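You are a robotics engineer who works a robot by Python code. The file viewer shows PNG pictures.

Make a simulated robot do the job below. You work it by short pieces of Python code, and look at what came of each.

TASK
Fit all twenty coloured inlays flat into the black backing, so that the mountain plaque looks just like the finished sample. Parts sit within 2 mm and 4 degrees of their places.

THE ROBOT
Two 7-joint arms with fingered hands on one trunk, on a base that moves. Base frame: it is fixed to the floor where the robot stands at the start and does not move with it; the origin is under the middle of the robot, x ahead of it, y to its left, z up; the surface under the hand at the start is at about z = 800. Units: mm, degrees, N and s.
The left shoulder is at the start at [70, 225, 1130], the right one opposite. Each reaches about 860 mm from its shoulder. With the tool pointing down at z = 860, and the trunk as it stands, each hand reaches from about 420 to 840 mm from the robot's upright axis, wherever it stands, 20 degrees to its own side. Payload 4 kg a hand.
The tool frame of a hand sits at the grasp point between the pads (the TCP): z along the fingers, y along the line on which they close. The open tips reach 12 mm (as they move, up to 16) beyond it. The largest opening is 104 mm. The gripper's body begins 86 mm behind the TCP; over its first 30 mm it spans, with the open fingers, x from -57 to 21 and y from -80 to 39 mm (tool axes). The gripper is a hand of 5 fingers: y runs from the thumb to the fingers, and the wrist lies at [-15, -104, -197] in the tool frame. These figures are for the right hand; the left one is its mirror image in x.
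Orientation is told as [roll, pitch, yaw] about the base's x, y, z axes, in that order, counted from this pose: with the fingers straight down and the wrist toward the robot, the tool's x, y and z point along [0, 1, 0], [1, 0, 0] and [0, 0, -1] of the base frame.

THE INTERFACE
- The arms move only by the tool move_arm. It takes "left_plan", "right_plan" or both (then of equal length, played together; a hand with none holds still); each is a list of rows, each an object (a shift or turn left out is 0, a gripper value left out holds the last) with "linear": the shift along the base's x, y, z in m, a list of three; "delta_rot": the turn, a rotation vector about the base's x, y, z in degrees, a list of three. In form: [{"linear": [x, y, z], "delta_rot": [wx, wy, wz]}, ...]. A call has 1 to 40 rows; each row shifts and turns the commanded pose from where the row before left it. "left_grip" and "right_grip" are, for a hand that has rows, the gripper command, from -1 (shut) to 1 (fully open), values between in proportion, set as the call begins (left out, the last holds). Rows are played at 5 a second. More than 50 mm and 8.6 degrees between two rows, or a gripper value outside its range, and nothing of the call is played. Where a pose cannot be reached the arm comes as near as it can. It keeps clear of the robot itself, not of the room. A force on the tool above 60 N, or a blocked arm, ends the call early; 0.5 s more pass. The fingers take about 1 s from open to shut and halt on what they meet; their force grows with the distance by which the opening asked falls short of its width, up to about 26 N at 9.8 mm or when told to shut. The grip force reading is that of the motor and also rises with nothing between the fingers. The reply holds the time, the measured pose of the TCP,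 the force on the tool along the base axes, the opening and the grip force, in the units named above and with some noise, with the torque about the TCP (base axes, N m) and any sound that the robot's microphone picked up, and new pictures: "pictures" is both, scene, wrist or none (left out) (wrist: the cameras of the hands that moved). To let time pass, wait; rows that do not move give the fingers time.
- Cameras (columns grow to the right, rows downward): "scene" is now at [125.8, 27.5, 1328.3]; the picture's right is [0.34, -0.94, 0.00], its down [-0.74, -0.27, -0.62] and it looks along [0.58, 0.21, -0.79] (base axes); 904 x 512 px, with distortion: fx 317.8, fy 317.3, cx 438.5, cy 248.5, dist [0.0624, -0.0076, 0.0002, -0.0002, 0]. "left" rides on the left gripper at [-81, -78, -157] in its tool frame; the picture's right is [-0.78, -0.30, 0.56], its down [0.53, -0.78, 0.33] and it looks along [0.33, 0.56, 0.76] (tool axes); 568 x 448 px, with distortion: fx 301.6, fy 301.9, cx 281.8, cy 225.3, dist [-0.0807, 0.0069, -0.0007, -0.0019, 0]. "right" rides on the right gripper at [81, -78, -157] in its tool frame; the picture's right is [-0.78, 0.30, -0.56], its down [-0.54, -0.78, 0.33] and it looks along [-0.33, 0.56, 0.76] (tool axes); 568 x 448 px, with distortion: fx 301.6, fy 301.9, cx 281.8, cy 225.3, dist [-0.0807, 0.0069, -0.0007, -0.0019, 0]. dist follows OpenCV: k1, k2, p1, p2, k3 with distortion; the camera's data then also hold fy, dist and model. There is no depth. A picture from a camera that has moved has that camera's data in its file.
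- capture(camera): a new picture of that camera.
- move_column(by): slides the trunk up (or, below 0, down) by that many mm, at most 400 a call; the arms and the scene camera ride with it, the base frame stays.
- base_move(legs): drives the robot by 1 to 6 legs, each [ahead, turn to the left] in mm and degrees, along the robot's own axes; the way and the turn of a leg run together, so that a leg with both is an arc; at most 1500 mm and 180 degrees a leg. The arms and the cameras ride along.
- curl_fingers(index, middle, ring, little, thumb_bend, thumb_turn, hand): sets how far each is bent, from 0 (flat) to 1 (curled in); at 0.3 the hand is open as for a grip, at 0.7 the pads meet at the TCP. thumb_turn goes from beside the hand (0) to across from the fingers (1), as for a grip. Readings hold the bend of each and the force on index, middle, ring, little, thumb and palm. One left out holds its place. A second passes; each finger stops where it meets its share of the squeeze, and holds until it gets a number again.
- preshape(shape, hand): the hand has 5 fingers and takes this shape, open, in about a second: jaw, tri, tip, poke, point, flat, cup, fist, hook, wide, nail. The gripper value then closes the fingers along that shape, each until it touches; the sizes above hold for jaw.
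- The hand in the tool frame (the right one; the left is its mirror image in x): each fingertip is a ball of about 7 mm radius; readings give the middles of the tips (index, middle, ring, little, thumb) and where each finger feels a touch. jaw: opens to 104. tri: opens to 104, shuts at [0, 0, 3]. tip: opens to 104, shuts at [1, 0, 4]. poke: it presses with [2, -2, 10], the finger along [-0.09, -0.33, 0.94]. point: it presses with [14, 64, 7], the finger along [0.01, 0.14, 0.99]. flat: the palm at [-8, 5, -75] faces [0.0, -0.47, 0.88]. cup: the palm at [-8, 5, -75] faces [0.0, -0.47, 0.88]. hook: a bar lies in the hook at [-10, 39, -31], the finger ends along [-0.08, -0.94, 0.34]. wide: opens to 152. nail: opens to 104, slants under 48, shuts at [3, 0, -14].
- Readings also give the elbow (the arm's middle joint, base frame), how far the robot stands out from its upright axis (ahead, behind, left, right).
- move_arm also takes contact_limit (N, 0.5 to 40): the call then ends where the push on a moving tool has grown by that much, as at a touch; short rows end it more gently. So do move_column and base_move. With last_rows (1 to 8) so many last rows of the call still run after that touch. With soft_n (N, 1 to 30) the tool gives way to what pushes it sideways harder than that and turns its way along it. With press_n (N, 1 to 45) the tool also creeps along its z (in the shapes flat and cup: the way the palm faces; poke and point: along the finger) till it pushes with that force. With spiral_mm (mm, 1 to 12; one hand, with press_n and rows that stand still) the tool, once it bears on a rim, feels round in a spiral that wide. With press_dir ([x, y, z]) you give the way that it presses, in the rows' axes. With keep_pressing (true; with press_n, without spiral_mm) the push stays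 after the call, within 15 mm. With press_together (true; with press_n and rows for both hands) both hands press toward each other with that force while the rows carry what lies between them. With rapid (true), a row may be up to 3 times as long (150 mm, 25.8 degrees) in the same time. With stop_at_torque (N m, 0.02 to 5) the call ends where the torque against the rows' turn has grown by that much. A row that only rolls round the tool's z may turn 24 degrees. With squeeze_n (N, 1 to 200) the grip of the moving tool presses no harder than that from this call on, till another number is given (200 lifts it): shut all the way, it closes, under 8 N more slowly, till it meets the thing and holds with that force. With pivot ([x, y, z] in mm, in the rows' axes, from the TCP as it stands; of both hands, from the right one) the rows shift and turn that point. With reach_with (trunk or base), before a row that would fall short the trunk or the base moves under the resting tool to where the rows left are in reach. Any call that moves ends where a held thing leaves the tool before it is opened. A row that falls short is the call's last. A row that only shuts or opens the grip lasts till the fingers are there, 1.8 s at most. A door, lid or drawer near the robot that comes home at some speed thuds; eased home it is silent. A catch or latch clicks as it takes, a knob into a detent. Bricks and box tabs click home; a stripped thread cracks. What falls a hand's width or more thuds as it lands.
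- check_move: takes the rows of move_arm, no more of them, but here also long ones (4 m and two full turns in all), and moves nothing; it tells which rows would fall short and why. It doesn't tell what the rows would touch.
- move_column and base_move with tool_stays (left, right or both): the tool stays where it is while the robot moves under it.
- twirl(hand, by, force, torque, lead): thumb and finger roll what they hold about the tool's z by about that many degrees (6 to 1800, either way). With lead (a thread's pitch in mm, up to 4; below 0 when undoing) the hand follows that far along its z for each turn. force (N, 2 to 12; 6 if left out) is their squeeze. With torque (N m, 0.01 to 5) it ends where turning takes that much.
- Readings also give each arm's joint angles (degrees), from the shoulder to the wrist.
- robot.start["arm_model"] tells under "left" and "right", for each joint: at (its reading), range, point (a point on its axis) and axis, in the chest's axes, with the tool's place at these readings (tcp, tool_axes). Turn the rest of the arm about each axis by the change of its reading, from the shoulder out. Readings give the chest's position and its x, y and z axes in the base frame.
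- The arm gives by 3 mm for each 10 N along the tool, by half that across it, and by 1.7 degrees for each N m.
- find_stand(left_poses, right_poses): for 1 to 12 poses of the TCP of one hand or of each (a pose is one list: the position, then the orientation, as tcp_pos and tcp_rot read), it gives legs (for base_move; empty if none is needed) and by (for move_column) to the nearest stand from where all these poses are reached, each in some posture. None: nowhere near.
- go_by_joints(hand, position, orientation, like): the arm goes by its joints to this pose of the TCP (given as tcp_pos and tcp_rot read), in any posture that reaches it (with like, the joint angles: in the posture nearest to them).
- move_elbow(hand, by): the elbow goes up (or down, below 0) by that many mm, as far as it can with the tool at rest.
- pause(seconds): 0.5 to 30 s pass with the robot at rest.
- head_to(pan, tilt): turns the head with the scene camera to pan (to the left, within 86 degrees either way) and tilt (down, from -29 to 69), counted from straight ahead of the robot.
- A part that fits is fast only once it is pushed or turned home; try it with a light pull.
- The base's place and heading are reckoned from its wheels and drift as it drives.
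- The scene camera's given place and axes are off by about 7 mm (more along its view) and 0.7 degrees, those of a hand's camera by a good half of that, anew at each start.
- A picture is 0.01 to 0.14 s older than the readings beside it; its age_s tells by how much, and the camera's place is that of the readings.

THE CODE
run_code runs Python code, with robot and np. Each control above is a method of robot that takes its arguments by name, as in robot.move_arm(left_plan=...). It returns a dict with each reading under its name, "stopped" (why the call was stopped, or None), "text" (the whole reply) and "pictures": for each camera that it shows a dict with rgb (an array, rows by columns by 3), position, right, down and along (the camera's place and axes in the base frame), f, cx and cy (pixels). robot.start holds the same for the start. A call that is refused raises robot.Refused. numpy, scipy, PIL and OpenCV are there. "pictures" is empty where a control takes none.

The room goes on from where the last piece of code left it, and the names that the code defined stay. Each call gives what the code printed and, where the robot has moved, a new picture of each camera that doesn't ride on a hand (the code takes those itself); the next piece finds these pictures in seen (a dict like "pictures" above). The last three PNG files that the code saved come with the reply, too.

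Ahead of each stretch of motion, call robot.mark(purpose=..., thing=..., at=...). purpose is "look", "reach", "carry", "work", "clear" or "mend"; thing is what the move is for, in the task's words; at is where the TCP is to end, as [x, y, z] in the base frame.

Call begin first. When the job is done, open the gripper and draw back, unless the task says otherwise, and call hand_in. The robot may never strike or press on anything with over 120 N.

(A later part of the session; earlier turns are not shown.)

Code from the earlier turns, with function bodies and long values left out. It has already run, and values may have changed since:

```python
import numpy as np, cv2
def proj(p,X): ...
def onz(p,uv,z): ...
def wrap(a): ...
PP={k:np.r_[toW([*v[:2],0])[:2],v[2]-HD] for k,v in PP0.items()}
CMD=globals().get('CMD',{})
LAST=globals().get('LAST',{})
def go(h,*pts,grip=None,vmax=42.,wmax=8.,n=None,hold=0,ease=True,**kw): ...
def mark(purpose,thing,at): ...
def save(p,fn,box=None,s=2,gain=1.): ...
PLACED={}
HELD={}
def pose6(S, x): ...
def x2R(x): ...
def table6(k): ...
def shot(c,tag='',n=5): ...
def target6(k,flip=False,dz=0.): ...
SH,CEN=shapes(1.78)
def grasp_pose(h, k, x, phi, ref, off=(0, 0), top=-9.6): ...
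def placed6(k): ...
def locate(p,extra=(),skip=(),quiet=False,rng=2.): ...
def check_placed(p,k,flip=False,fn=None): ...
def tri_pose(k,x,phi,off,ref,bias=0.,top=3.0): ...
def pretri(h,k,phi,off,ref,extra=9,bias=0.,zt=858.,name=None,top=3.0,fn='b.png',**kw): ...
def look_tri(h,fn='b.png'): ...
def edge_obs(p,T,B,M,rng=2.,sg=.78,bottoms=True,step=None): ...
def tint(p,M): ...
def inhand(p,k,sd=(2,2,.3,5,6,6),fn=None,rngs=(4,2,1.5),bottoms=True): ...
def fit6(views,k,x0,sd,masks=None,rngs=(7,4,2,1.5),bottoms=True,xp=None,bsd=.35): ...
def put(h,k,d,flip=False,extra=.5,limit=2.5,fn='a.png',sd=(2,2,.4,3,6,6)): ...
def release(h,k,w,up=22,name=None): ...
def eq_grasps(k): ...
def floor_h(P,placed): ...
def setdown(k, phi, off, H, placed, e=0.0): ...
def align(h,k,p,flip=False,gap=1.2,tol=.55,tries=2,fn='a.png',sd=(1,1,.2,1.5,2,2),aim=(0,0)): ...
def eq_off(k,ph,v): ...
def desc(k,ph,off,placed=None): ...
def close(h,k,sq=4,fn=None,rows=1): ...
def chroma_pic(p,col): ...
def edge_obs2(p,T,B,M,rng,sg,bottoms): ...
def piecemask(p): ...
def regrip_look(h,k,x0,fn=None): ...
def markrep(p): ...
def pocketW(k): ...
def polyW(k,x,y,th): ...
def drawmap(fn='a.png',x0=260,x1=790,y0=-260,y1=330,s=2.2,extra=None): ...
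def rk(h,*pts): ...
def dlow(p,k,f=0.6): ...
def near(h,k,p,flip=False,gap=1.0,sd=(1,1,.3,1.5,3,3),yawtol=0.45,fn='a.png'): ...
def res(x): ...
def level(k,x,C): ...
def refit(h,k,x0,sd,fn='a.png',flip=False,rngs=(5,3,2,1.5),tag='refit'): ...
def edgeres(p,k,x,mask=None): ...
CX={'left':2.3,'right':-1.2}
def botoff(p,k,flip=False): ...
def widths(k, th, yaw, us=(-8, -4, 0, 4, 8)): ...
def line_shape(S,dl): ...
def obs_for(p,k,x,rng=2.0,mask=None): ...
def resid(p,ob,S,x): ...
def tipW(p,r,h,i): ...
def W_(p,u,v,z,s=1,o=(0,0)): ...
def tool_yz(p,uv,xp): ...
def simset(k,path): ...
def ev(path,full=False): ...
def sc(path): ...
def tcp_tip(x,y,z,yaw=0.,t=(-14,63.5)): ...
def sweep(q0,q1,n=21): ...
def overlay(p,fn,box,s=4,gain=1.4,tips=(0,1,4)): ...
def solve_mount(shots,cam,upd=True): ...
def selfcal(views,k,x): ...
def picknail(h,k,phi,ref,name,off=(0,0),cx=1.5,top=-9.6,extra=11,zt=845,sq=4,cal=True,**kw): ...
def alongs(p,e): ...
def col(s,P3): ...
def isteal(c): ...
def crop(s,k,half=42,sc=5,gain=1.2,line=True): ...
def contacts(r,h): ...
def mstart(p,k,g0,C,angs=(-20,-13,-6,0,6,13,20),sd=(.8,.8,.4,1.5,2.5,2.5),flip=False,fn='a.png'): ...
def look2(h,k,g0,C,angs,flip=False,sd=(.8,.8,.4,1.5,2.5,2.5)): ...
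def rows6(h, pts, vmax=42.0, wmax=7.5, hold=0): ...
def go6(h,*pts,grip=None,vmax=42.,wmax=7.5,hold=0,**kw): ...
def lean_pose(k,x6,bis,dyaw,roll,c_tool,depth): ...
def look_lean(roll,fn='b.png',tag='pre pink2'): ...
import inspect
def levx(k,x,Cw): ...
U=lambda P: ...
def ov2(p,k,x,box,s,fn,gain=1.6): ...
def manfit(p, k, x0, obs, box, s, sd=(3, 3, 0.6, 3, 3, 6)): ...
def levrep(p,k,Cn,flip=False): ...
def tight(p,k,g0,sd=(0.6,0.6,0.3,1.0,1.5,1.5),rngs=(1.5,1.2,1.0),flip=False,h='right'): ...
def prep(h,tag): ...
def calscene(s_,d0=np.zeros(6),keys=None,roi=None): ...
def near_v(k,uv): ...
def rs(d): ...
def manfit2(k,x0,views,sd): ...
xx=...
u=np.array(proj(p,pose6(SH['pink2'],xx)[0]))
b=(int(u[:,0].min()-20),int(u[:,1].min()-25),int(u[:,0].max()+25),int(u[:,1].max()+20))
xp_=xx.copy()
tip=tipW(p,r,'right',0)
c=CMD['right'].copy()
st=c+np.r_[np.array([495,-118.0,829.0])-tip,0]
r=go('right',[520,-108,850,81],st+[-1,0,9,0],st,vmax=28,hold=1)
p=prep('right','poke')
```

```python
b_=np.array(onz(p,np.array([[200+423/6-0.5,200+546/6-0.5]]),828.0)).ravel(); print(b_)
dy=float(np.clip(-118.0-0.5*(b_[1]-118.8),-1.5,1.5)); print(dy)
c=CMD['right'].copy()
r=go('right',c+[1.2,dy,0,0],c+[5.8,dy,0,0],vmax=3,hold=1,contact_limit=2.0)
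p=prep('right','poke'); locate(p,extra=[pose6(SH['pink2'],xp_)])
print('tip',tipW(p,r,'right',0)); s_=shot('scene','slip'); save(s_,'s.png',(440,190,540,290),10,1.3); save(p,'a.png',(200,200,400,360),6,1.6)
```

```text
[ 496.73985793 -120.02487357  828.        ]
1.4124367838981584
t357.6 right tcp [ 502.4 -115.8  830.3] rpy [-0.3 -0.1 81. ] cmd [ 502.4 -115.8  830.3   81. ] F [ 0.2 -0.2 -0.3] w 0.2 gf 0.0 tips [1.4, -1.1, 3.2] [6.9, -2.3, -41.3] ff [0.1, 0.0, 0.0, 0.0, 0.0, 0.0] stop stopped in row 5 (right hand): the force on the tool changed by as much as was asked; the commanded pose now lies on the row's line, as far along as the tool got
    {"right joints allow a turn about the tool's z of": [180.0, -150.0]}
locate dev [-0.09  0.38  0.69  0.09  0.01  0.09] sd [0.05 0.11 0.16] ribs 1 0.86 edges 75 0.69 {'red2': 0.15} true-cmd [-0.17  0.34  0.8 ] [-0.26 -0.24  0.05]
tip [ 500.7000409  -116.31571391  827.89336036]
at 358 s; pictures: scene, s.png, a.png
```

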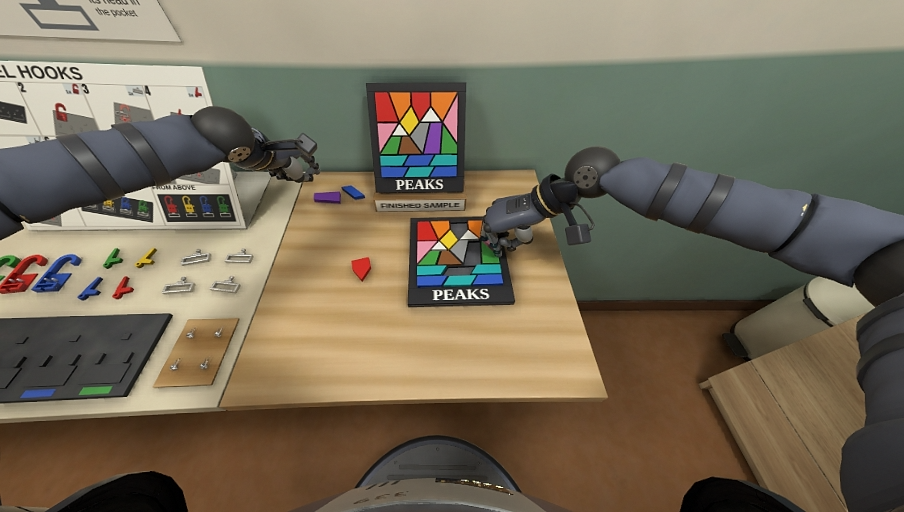

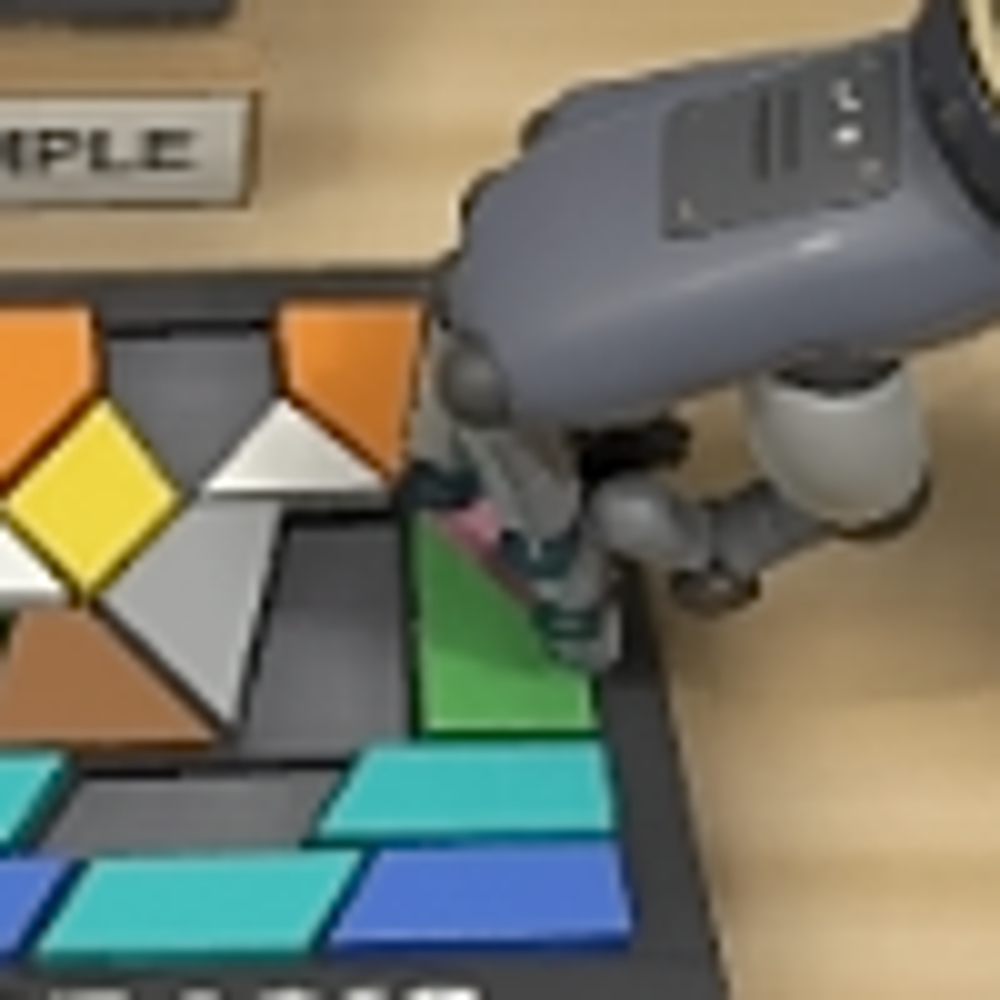

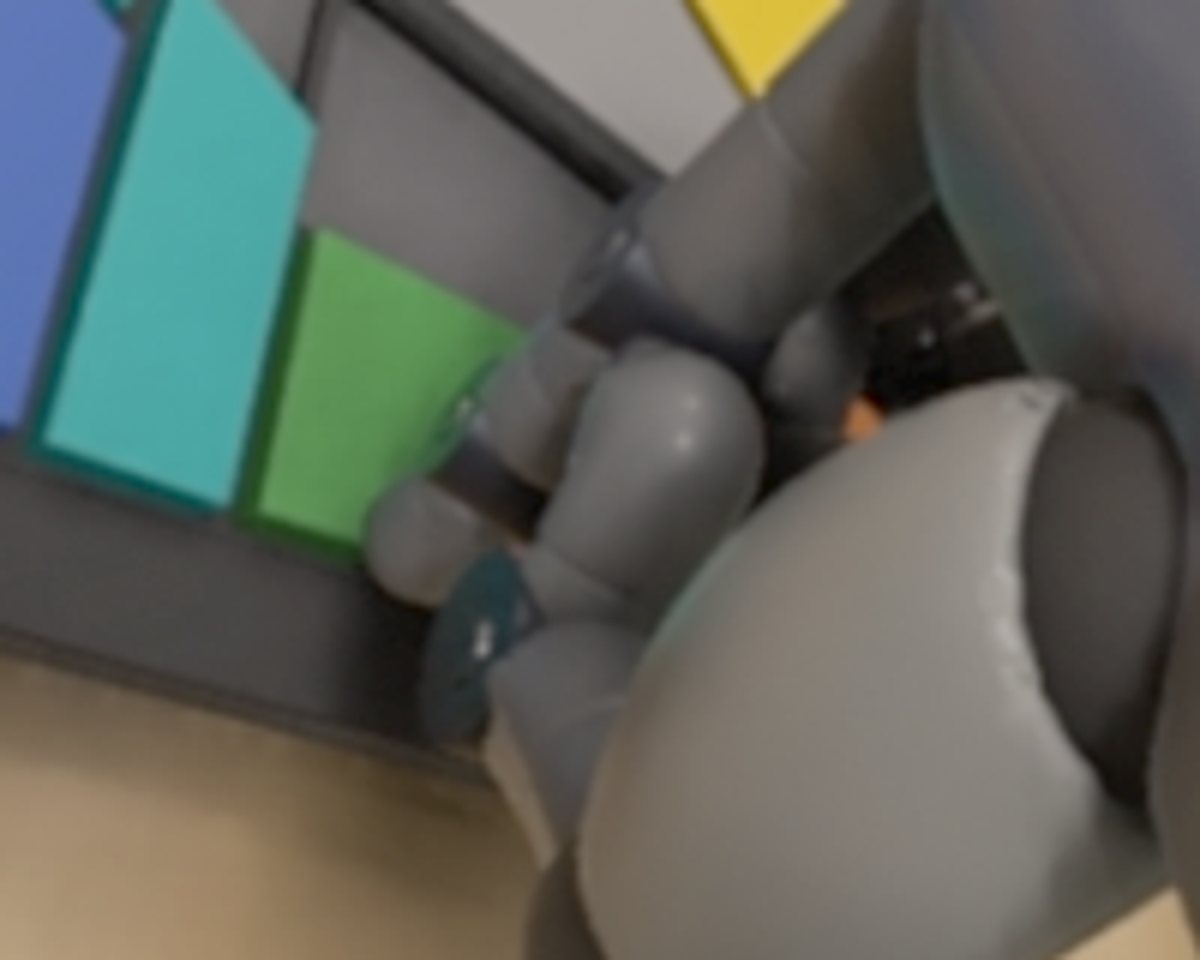

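```python
c=CMD['right'].copy()
r=go('right',c+[3.5,-0.3,0,0],vmax=1.8,hold=2,contact_limit=3.5)
print(r.get('right_mean force'),[l for l in r['text'].split('\n') if 'sound' in l or 'heard' in l])
p=prep('right','poke'); locate(p,extra=[pose6(SH['pink2'],xp_)])
print('tip',tipW(p,r,'right',0)); s_=shot('scene','slip'); save(s_,'s.png',(440,190,540,290),10,1.3)
```

```text
t359.0 right tcp [ 505.3 -116.8  831.8] rpy [-0.2 -0.1 81. ] cmd [ 505.9 -116.1  830.3   81. ] F [-0.3 -0.1  1.2] w 0.2 gf 0.0 tips [2.5, 0.6, 3.6] [6.9, -2.3, -41.3] ff [0.9, 0.0, 0.1, 0.0, 0.0, 0.1] stop None
    {'right_mean force': [-0.21, -0.06, 1.1], 'right_touch': [[5.1, 4.1, 10.8], None, None, None, None], "right joints allow a turn about the tool's z of": [180.0, -150.0]}
[-0.21, -0.06, 1.1] []
locate dev [ 0.46 -0.09 -0.13  0.09 -0.01  0.09] sd [0.05 0.11 0.16] ribs 1 0.24 edges 73 0.7 {'red2': 0.15} true-cmd [-0.23 -0.58  1.61] [-0.27 -0.23  0.03]
tip [ 503.3157181  -115.67623639  828.30137862]
at 359 s; pictures: scene, s.png
```

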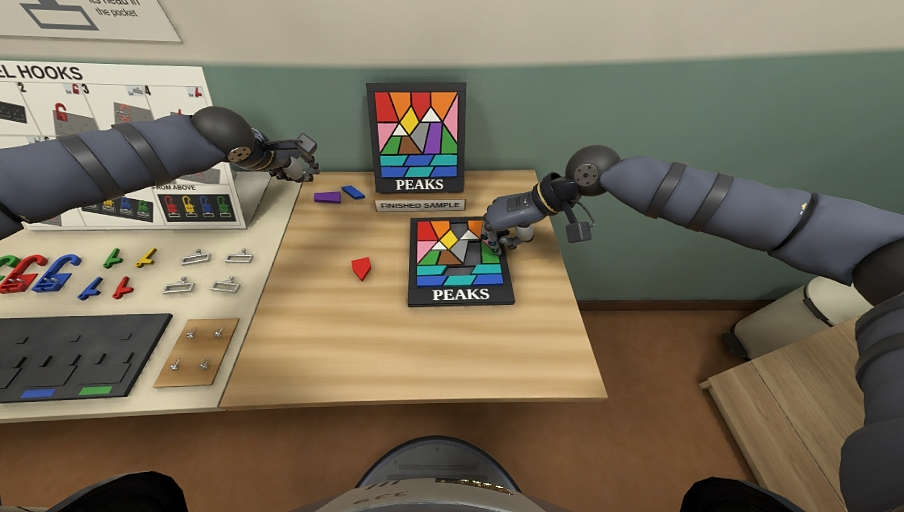

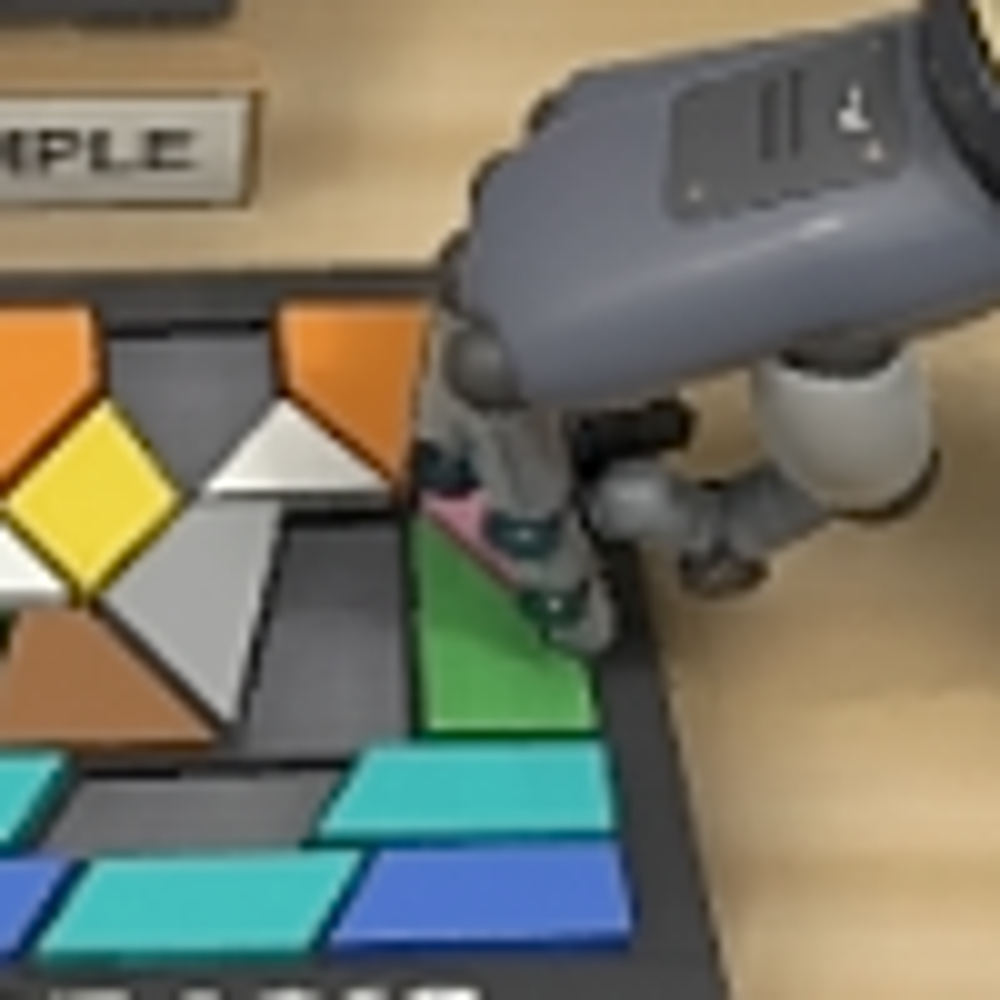

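```python
mark('clear','pink inlay',[590,-110,860])
c=CMD['right'].copy()
r=go('right',c+[0,0,12,0],[540,-114,856,81],[590,-110,860,81],vmax=30,hold=1)
p=prep('right','poke'); locate(p,extra=[pose6(SH['pink2'],[547,-106,822,-87.5,2,1])])
for x0 in ([548.3,-106,820.3,-87.5,0,0],[547,-106,823,-87.5,4,3]):
    xx,info=fit6([p],'pink2',np.array(x0,float),(2,2,2,2,4,4),masks=[p['mask']],rngs=(3,2,1.5,1.0)); print(np.round(xx,2),info['n'],info['rms']);p['x']=xx; botoff(p,'pink2')
u=np.array(proj(p,pose6(SH['pink2'],xx)[0])); b=(int(u[:,0].min()-20),int(u[:,1].min()-25),int(u[:,0].max()+25),int(u[:,1].max()+20)); print(b)
ov2(p,'pink2',xx,b,7,'a.png'); save(p,'b.png',b,7,1.8)
```

```text
t360.5 right tcp [ 591.8 -109.   861.1] rpy [-0.  -0.2 81.1] cmd [ 590. -110.  860.   81.] F [0.4 0.7 0.4] w 0.2 gf 0.0 tips [2.0, -0.5, 3.3] [6.9, -2.3, -41.3] ff [0.0, 0.0, 0.1, 0.0, 0.0, 0.1] stop None
    {"right joints allow a turn about the tool's z of": [210.0, -110.0]}
locate dev [-0.08 -0.67  0.37 -0.   -0.07  0.02] sd [0.06 0.08 0.11] ribs 3 1.29 edges 114 0.9 {'red2': 0.17} true-cmd [1.36 0.42 1.62] [-0.16 -0.22  0.1 ]
[ 546.77 -106.27  820.2   -87.6     0.96   -0.53] 28 0.24
[[-1.48, -0.12, 0.19], [-1.46, -0.08, 0.16], [-1.48, -0.04, -0.68]]
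[ 546.37 -106.98  822.34  -87.44    0.61    0.05] 28 0.24
[[-1.96, -0.77, 1.91], [-2.01, -0.86, 2.23], [-1.95, -0.93, 1.95]]
(98, 219, 271, 324)
at 360 s; pictures: scene, a.png, b.png
```

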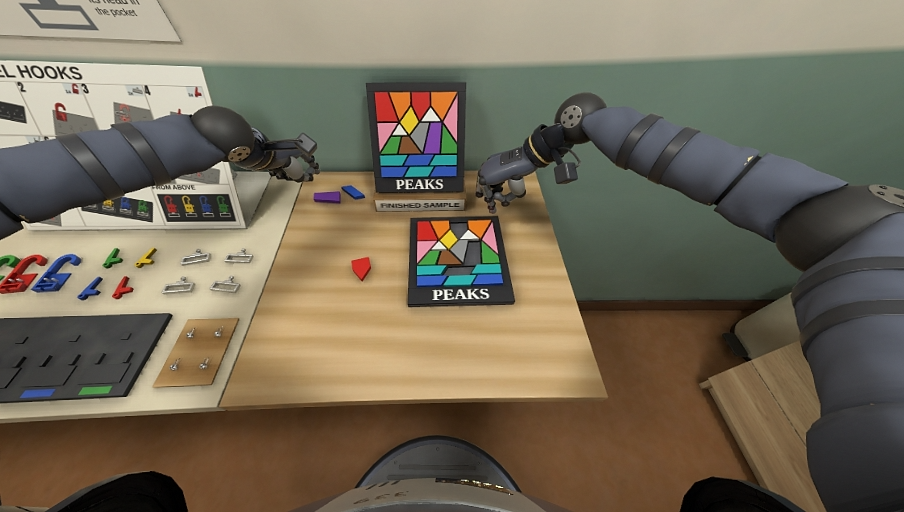

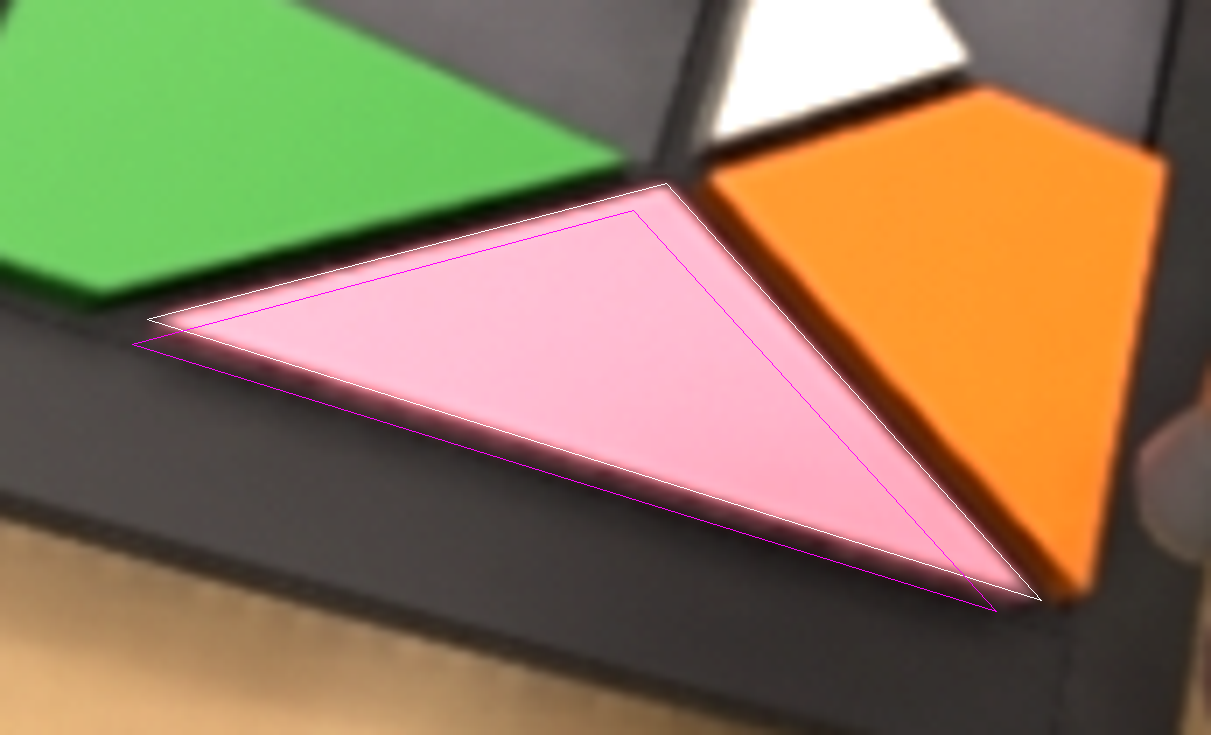

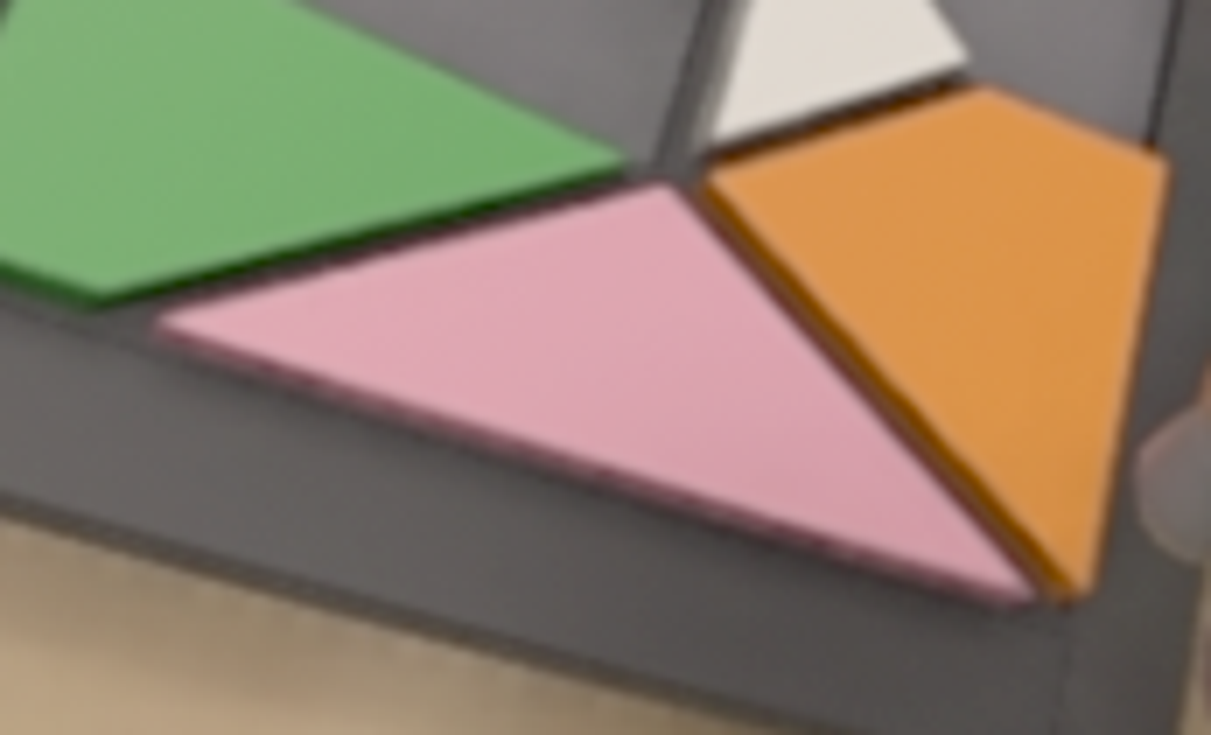

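```python
HELD.pop('right',None)
check_placed(p,'pink2',fn='a.png')
for k,v in PLACED.items():
    T=target6(k); print(k,np.round([v[0]-T[0],v[1]-T[1],wrap(v[2]-T[3])],2),round(float(np.hypot(v[0]-T[0],v[1]-T[1])),2))
```

```text
locate dev [-0.09 -0.68  0.37 -0.   -0.06  0.02] sd [0.06 0.08 0.11] ribs 3 1.29 edges 119 0.88 {'red2': 0.18} true-cmd [1.35 0.41 1.61] [-0.16 -0.22  0.1 ]
placed pink2 flat fit [-1.49 -0.29  0.11] 28 0.3 [0, 1, 2] free [-1.59 -0.31  0.02 -0.07  1.14 -0.66] 0.21 [0.32 0.32 0.97 0.73 2.14 2.84]
tealM [-0.52 -0.36 -0.16] 0.63
blue3 [0.06 0.47 0.37] 0.47
white1 [-0.05  0.36  1.23] 0.37
grey [ 0.21 -0.22 -0.04] 0.31
white2 [-0.3   0.34  0.97] 0.46
pink1 [-0.04  0.35  0.1 ] 0.35
brown [-0.82 -0.31  0.21] 0.87
red1 [0.5  0.06 0.15] 0.5
green1 [-0.78  0.53  0.01] 0.94
orange1 [-0.18  0.21 -0.05] 0.28
blue1 [ 0.39 -0.03  0.06] 0.39
green2 [-0.26  0.31  0.16] 0.41
orange2 [-0.91  0.02  0.34] 0.91
yellow [-0.73 -0.05  0.07] 0.73
teal3 [-0.04 -0.14 -0.86] 0.15
teal1 [-0.09  0.47 -0.03] 0.48
pink2 [-1.49 -0.29  0.11] 1.52
at 360 s; pictures: a.png
```

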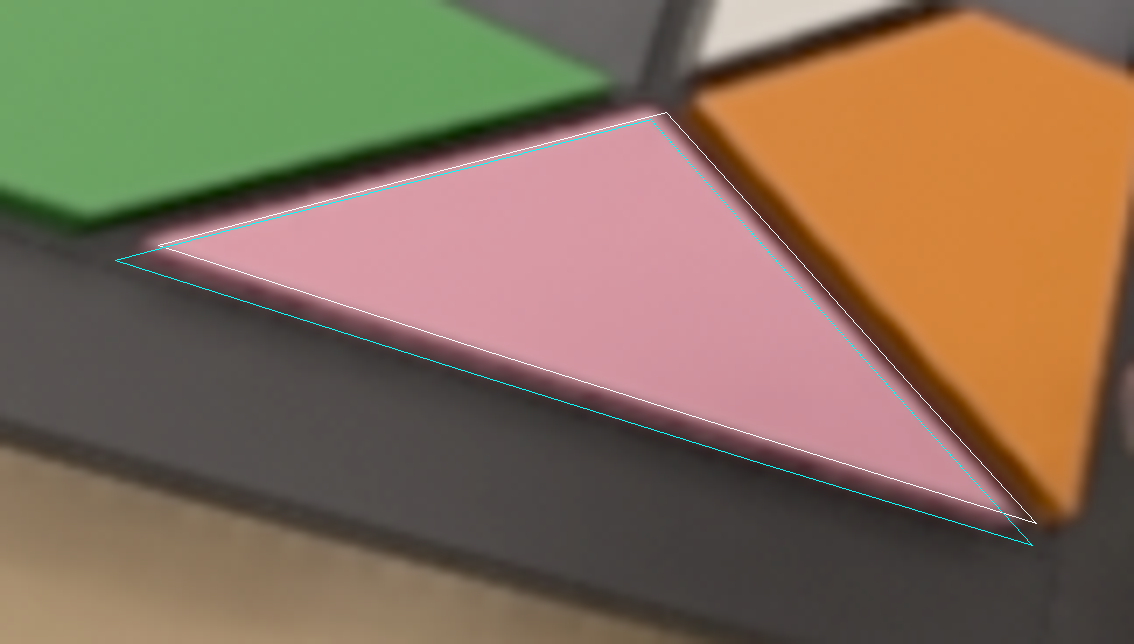

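```python
tip=tipW(p,r,'right',0); c=CMD['right'].copy(); print(tip)
st=np.array([526.0,-124.3,826.4,81])
mark('work','pink inlay',st[:3]+[7,5,0])
r=go('right',[540,-123,846,81],st+[0,0,7,0],st+[0,0,1,0],vmax=26,hold=1,contact_limit=None)
p=prep('right','poke'); locate(p)
print('tip',tipW(p,r,'right',0)); save(p,'a.png',(200,200,400,360),6,1.6)
```

```text
[ 589.31156709 -109.76400406  858.30531316]
t361.8 right tcp [ 525.5 -126.6  826.1] rpy [-0.2  0.  80.9] cmd [ 526.  -124.3  827.4   81. ] F [-0.5  0.1 -0.3] w 0.2 gf 0.1 tips [2.0, -0.5, 3.3] [6.9, -2.3, -41.3] ff [0.1, 0.0, 0.0, 0.0, 0.0, 0.0] stop None
    {"right joints allow a turn about the tool's z of": [190.0, -140.0]}
locate dev [ 0.62  0.21  0.54  0.11 -0.07  0.09] sd [0.05 0.1  0.15] ribs 1 0.78 edges 79 0.77 {} true-cmd [-0.27 -1.63 -0.18] [-0.26 -0.19  0.04]
tip [ 523.69794704 -126.10903744  823.91138652]
at 362 s; pictures: scene, a.png
```

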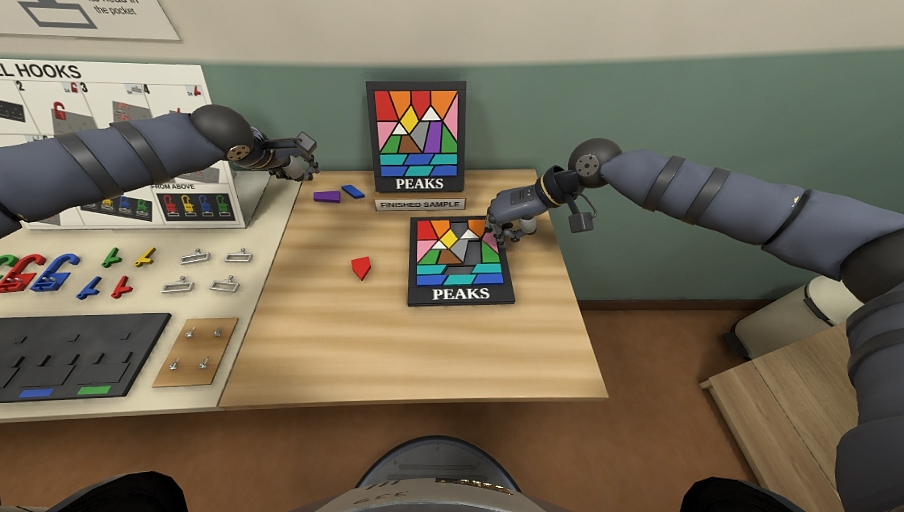

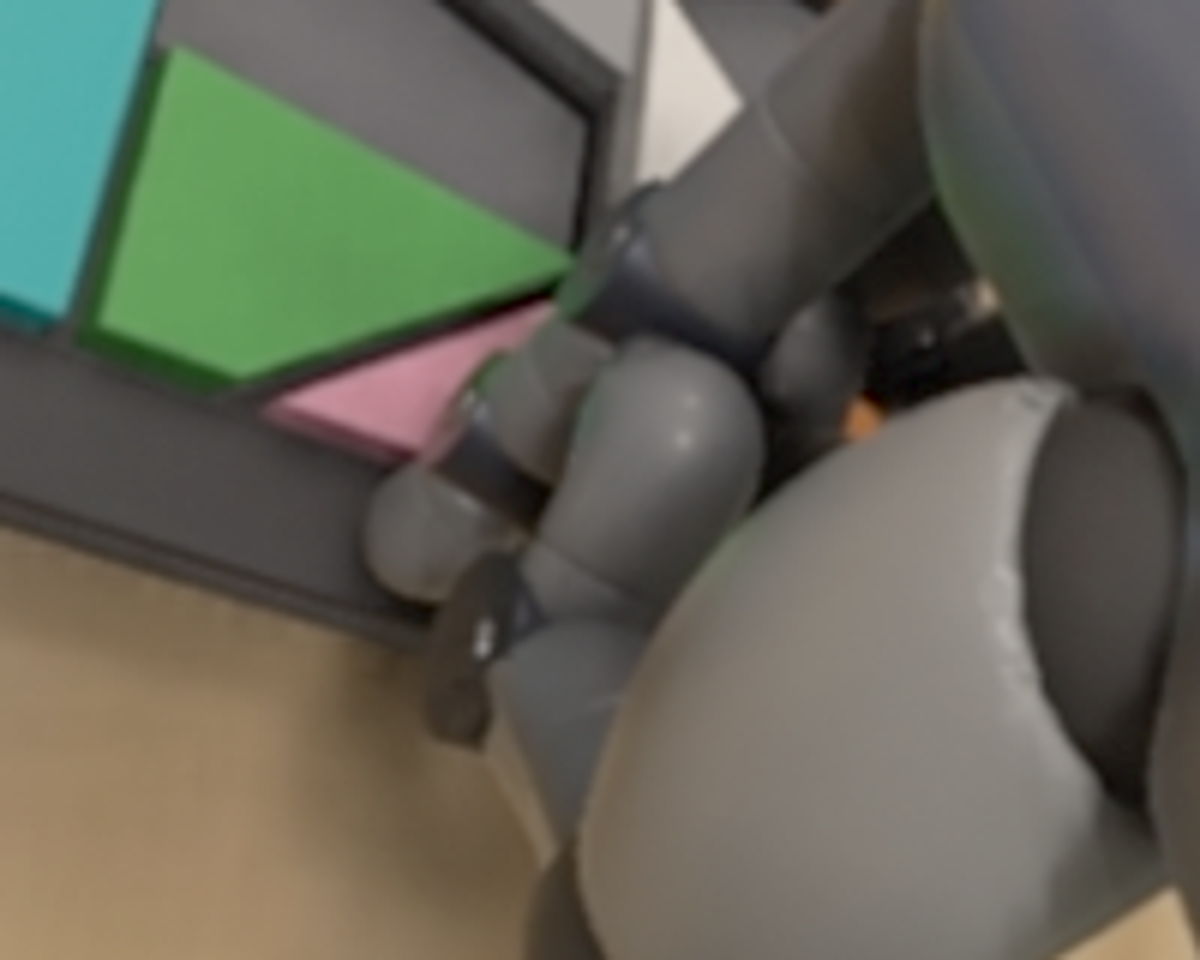

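```python
def pinkoff(p):
    x0=placed6('pink2')
    xx,info=fit6([p],'pink2',x0,(1.5,1.5,0.05,0.5,0.05,0.05),masks=[p['mask']],rngs=(3,2,1.5,1.0)); print('pink',np.round((xx-target6('pink2'))[[0,1,3]],2),info['n'],round(info['rms'],2)); return xx
pinkoff(p)
c=CMD['right'].copy()
r=go('right',c+[1.5,3,-1.2,0],c+[7.5,5.4,-1.2,0],vmax=3,hold=1,contact_limit=3.0)
p=prep('right','poke'); locate(p)
print('tip',tipW(p,r,'right',0)); xx=pinkoff(p); ov2(p,'pink2',xx,(200,200,340,320),8,'a.png')
```

```text
pink [-1.65 -0.33  0.16] 5 0.13
t363.3 right tcp [ 532.6 -119.3  826.9] rpy [-0.2 -0.1 81.1] cmd [ 533.5 -118.9  826.2   81. ] F [-0.8 -2.1  2. ] w 0.2 gf 0.1 tips [2.8, -1.6, 2.5] [6.9, -2.3, -41.3] ff [2.7, 0.1, 0.0, 0.0, 0.1, 0.1] stop None
    {'right_touch': [[6.3, 1.9, 6.8], None, None, None, None], "right joints allow a turn about the tool's z of": [190.0, -140.0]}
locate dev [ 0.47 -0.3   0.53  0.11 -0.04  0.03] sd [0.05 0.08 0.14] ribs 1 0.96 edges 90 0.95 {'red2': 0.08} true-cmd [-0.77 -0.29  1.38] [-0.28 -0.23  0.07]
tip [ 529.73147069 -120.32618446  825.05748819]
pink [-1.37  0.08  0.18] 7 0.37
at 363 s; pictures: scene, a.png
```

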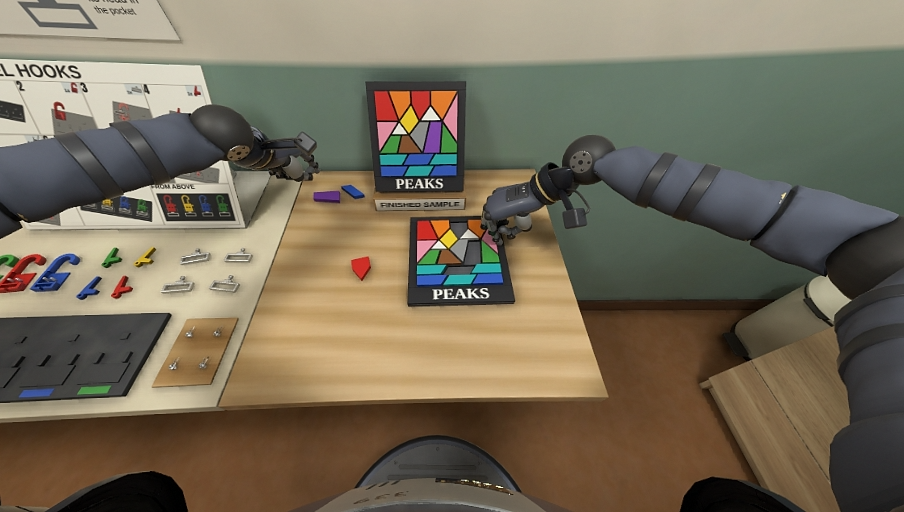

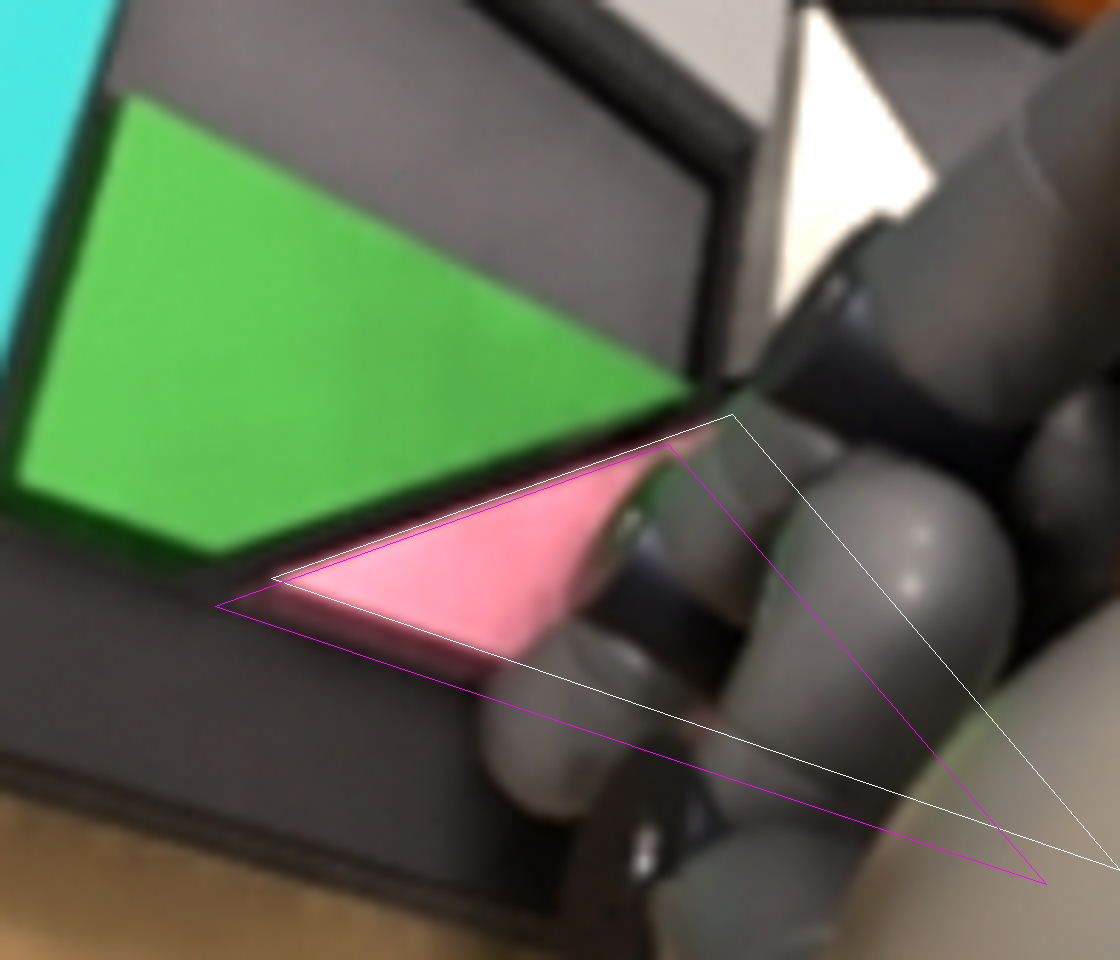

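```python
c=CMD['right'].copy()
r=go('right',c+[4,-0.3,0,0],c+[6,-4,1,0],vmax=3,contact_limit=3.0)
mark('clear','pink inlay',[590,-125,862])
c=CMD['right'].copy()
r=go('right',c+[1,-1,12,0],[565,-124,856,81],[590,-122,862,81],vmax=30,hold=1)
p=prep('right','poke'); check_placed(p,'pink2',fn='a.png')
```

```text
t364.6 right tcp [ 538.2 -123.6  827.5] rpy [-0.2 -0.1 81.1] cmd [ 539.5 -122.9  827.2   81. ] F [-1.1 -2.2  2. ] w 0.2 gf 0.1 tips [2.6, 1.5, 2.8] [6.9, -2.3, -41.3] ff [2.4, 0.1, 0.1, 0.1, 0.1, 0.1] stop None
    {'right_touch': [[4.1, 7.2, 6.6], None, None, None, None], "right joints allow a turn about the tool's z of": [190.0, -140.0]}
t366.1 right tcp [ 591.1 -122.8  861.4] rpy [-0.2 -0.1 81.1] cmd [ 590. -122.  862.   81.] F [ 1.  -0.8 -0.2] w 0.2 gf 0.0 tips [2.6, 1.5, 2.8] [6.9, -2.3, -41.3] ff [0.0, 0.0, 0.0, 0.0, 0.0, 0.1] stop None
    {"right joints allow a turn about the tool's z of": [210.0, -120.0]}
locate dev [-0.27  0.37  1.15  0.06 -0.03 -0.05] sd [0.07 0.08 0.12] ribs 3 1.49 edges 115 0.83 {'red2': 0.16} true-cmd [0.81 0.36 1.12] [-0.27 -0.2   0.04]
placed pink2 flat fit [-1.11  0.15  0.06] 27 0.29 [0, 1, 2] free [-1.22  0.12  0.03 -0.22  0.81 -0.91] 0.27 [0.31 0.38 0.97 0.78 1.68 2.46]
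at 366 s; pictures: scene, a.png
```

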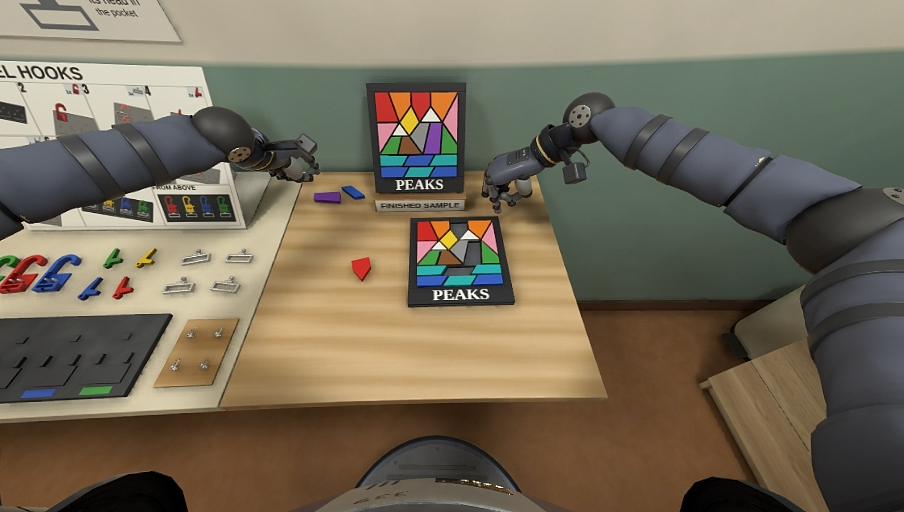

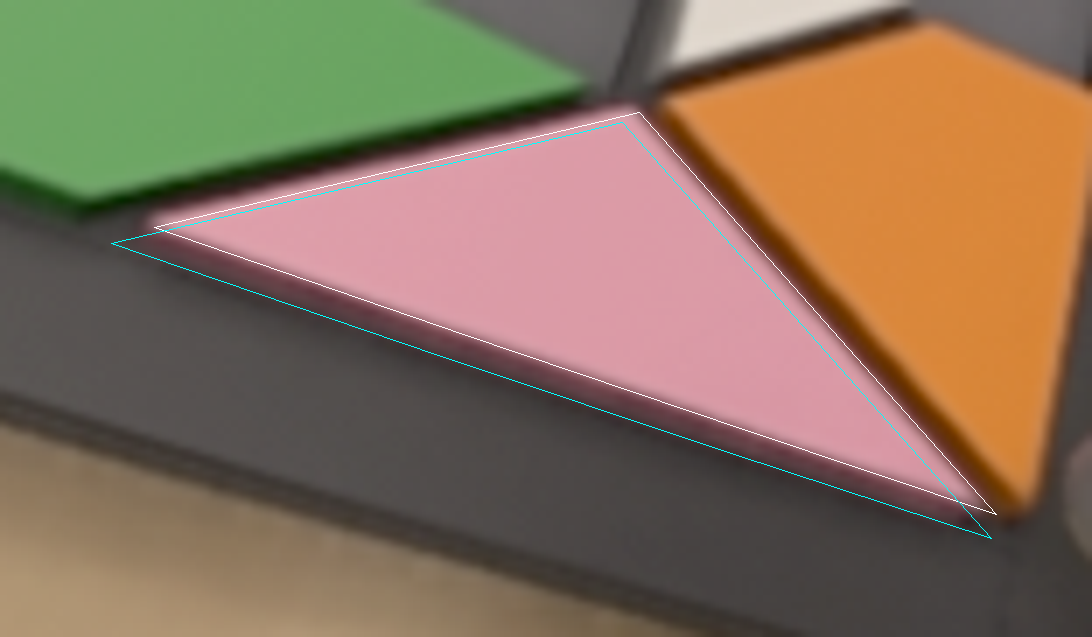

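```python
mark('clear','pink inlay',[520,-300,910])
print(rk('right',[560,-200,890,70],[520,-300,910,50]))
r=go('right',[560,-200,890,70],[520,-300,910,50])
r=robot.preshape(shape='jaw',hand='right'); LAST['r']=r; print(r['right_gripper_width'])
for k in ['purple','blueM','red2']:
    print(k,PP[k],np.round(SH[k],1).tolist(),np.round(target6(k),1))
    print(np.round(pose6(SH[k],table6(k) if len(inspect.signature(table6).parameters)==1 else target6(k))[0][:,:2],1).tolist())
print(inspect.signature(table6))
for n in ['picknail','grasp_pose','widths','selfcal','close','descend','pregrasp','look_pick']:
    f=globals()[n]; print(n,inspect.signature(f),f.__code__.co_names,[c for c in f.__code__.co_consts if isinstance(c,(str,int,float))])
```

```text
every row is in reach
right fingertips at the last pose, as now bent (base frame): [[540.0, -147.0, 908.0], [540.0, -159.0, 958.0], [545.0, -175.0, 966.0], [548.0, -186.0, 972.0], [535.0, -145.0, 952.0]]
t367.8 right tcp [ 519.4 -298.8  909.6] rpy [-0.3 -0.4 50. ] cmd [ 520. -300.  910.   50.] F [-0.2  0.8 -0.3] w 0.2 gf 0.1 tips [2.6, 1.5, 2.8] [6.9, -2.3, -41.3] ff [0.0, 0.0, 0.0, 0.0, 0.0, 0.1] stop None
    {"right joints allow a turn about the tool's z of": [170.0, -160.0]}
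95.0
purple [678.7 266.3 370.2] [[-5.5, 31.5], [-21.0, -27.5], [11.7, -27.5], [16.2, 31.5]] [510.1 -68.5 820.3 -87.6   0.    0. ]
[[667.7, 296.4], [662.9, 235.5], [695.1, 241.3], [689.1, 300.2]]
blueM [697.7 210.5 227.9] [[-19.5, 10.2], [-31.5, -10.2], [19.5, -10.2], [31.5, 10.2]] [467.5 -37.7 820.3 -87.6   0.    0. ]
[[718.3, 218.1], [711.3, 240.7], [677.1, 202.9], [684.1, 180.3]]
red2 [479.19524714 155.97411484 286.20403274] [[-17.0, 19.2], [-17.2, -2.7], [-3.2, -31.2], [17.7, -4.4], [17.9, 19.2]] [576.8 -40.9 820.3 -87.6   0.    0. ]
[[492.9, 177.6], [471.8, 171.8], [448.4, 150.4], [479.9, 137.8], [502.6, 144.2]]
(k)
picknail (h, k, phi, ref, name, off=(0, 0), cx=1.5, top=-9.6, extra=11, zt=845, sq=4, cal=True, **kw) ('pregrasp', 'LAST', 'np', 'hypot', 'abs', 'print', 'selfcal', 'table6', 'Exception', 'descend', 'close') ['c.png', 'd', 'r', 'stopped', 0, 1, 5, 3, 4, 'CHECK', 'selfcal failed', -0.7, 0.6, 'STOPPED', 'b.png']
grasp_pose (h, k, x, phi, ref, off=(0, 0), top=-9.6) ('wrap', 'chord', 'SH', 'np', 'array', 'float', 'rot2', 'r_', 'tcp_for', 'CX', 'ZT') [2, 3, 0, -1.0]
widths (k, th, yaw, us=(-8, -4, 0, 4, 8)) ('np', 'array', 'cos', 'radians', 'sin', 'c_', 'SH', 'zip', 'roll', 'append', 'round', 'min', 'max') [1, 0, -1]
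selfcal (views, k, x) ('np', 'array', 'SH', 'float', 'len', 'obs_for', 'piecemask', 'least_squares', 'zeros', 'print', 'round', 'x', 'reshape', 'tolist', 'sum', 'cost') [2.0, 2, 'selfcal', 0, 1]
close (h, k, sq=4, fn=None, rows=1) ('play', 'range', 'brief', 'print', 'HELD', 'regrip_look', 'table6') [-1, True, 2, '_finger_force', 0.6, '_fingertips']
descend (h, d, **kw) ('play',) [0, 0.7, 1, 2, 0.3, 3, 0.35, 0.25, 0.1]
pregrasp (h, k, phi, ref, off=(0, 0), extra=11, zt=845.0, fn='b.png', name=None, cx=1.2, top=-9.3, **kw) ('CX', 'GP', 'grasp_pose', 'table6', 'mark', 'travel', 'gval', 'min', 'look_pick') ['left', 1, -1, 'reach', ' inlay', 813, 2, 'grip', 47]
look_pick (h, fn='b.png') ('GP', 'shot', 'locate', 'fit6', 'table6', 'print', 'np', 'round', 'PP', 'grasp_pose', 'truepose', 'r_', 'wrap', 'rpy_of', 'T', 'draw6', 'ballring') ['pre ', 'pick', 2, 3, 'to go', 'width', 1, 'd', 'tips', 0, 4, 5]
at 369 s; pictures: scene
```

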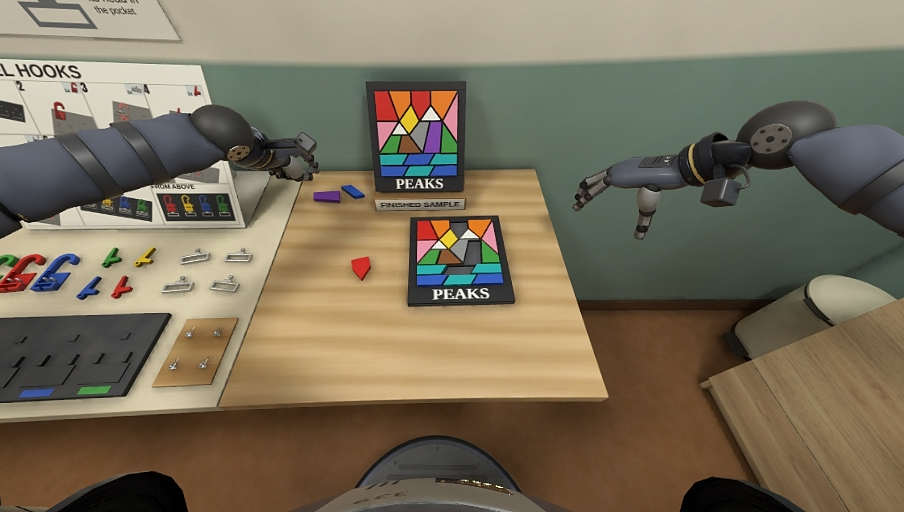

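```python
print(widths('purple',PP['purple'][2],0.2))
CX['left']=np.array([-6.8,*np.atleast_1d(CX['left'])[1:]]) if False else CX['left']
print(CX)
print(grasp_pose('left','purple',table6('purple'),170,0))
mark('reach','purple inlay',[679,272,803])
r=robot.preshape(shape='nail',hand='left'); LAST['r']=r; print(r['left_fingertips'],r['left_gripper_width'])
p=prep('left','pre'); ov2(p,'purple',table6('purple'),(0,0,568,448),2,'a.png',1.2)
```

```text
[(-8, np.float64(-14.0), np.float64(14.6), np.float64(28.6)), (-4, np.float64(-13.7), np.float64(14.2), np.float64(27.9)), (0, np.float64(-13.4), np.float64(13.8), np.float64(27.2)), (4, np.float64(-13.0), np.float64(13.4), np.float64(26.4)), (8, np.float64(-12.7), np.float64(13.0), np.float64(25.7))]
{'left': 1.3, 'right': -2.8}
(array([679.9222536 , 265.00425857, 800.41081477,   0.2       ]), np.float64(27.17676577165091))
[[-0.9, 58.7, 2.5], [9.6, -3.8, -48.1], [25.4, -7.7, -58.1], [35.9, -9.1, -62.3], [-1.9, -52.7, 2.9]] 98.1
at 370 s; pictures: scene, a.png
```

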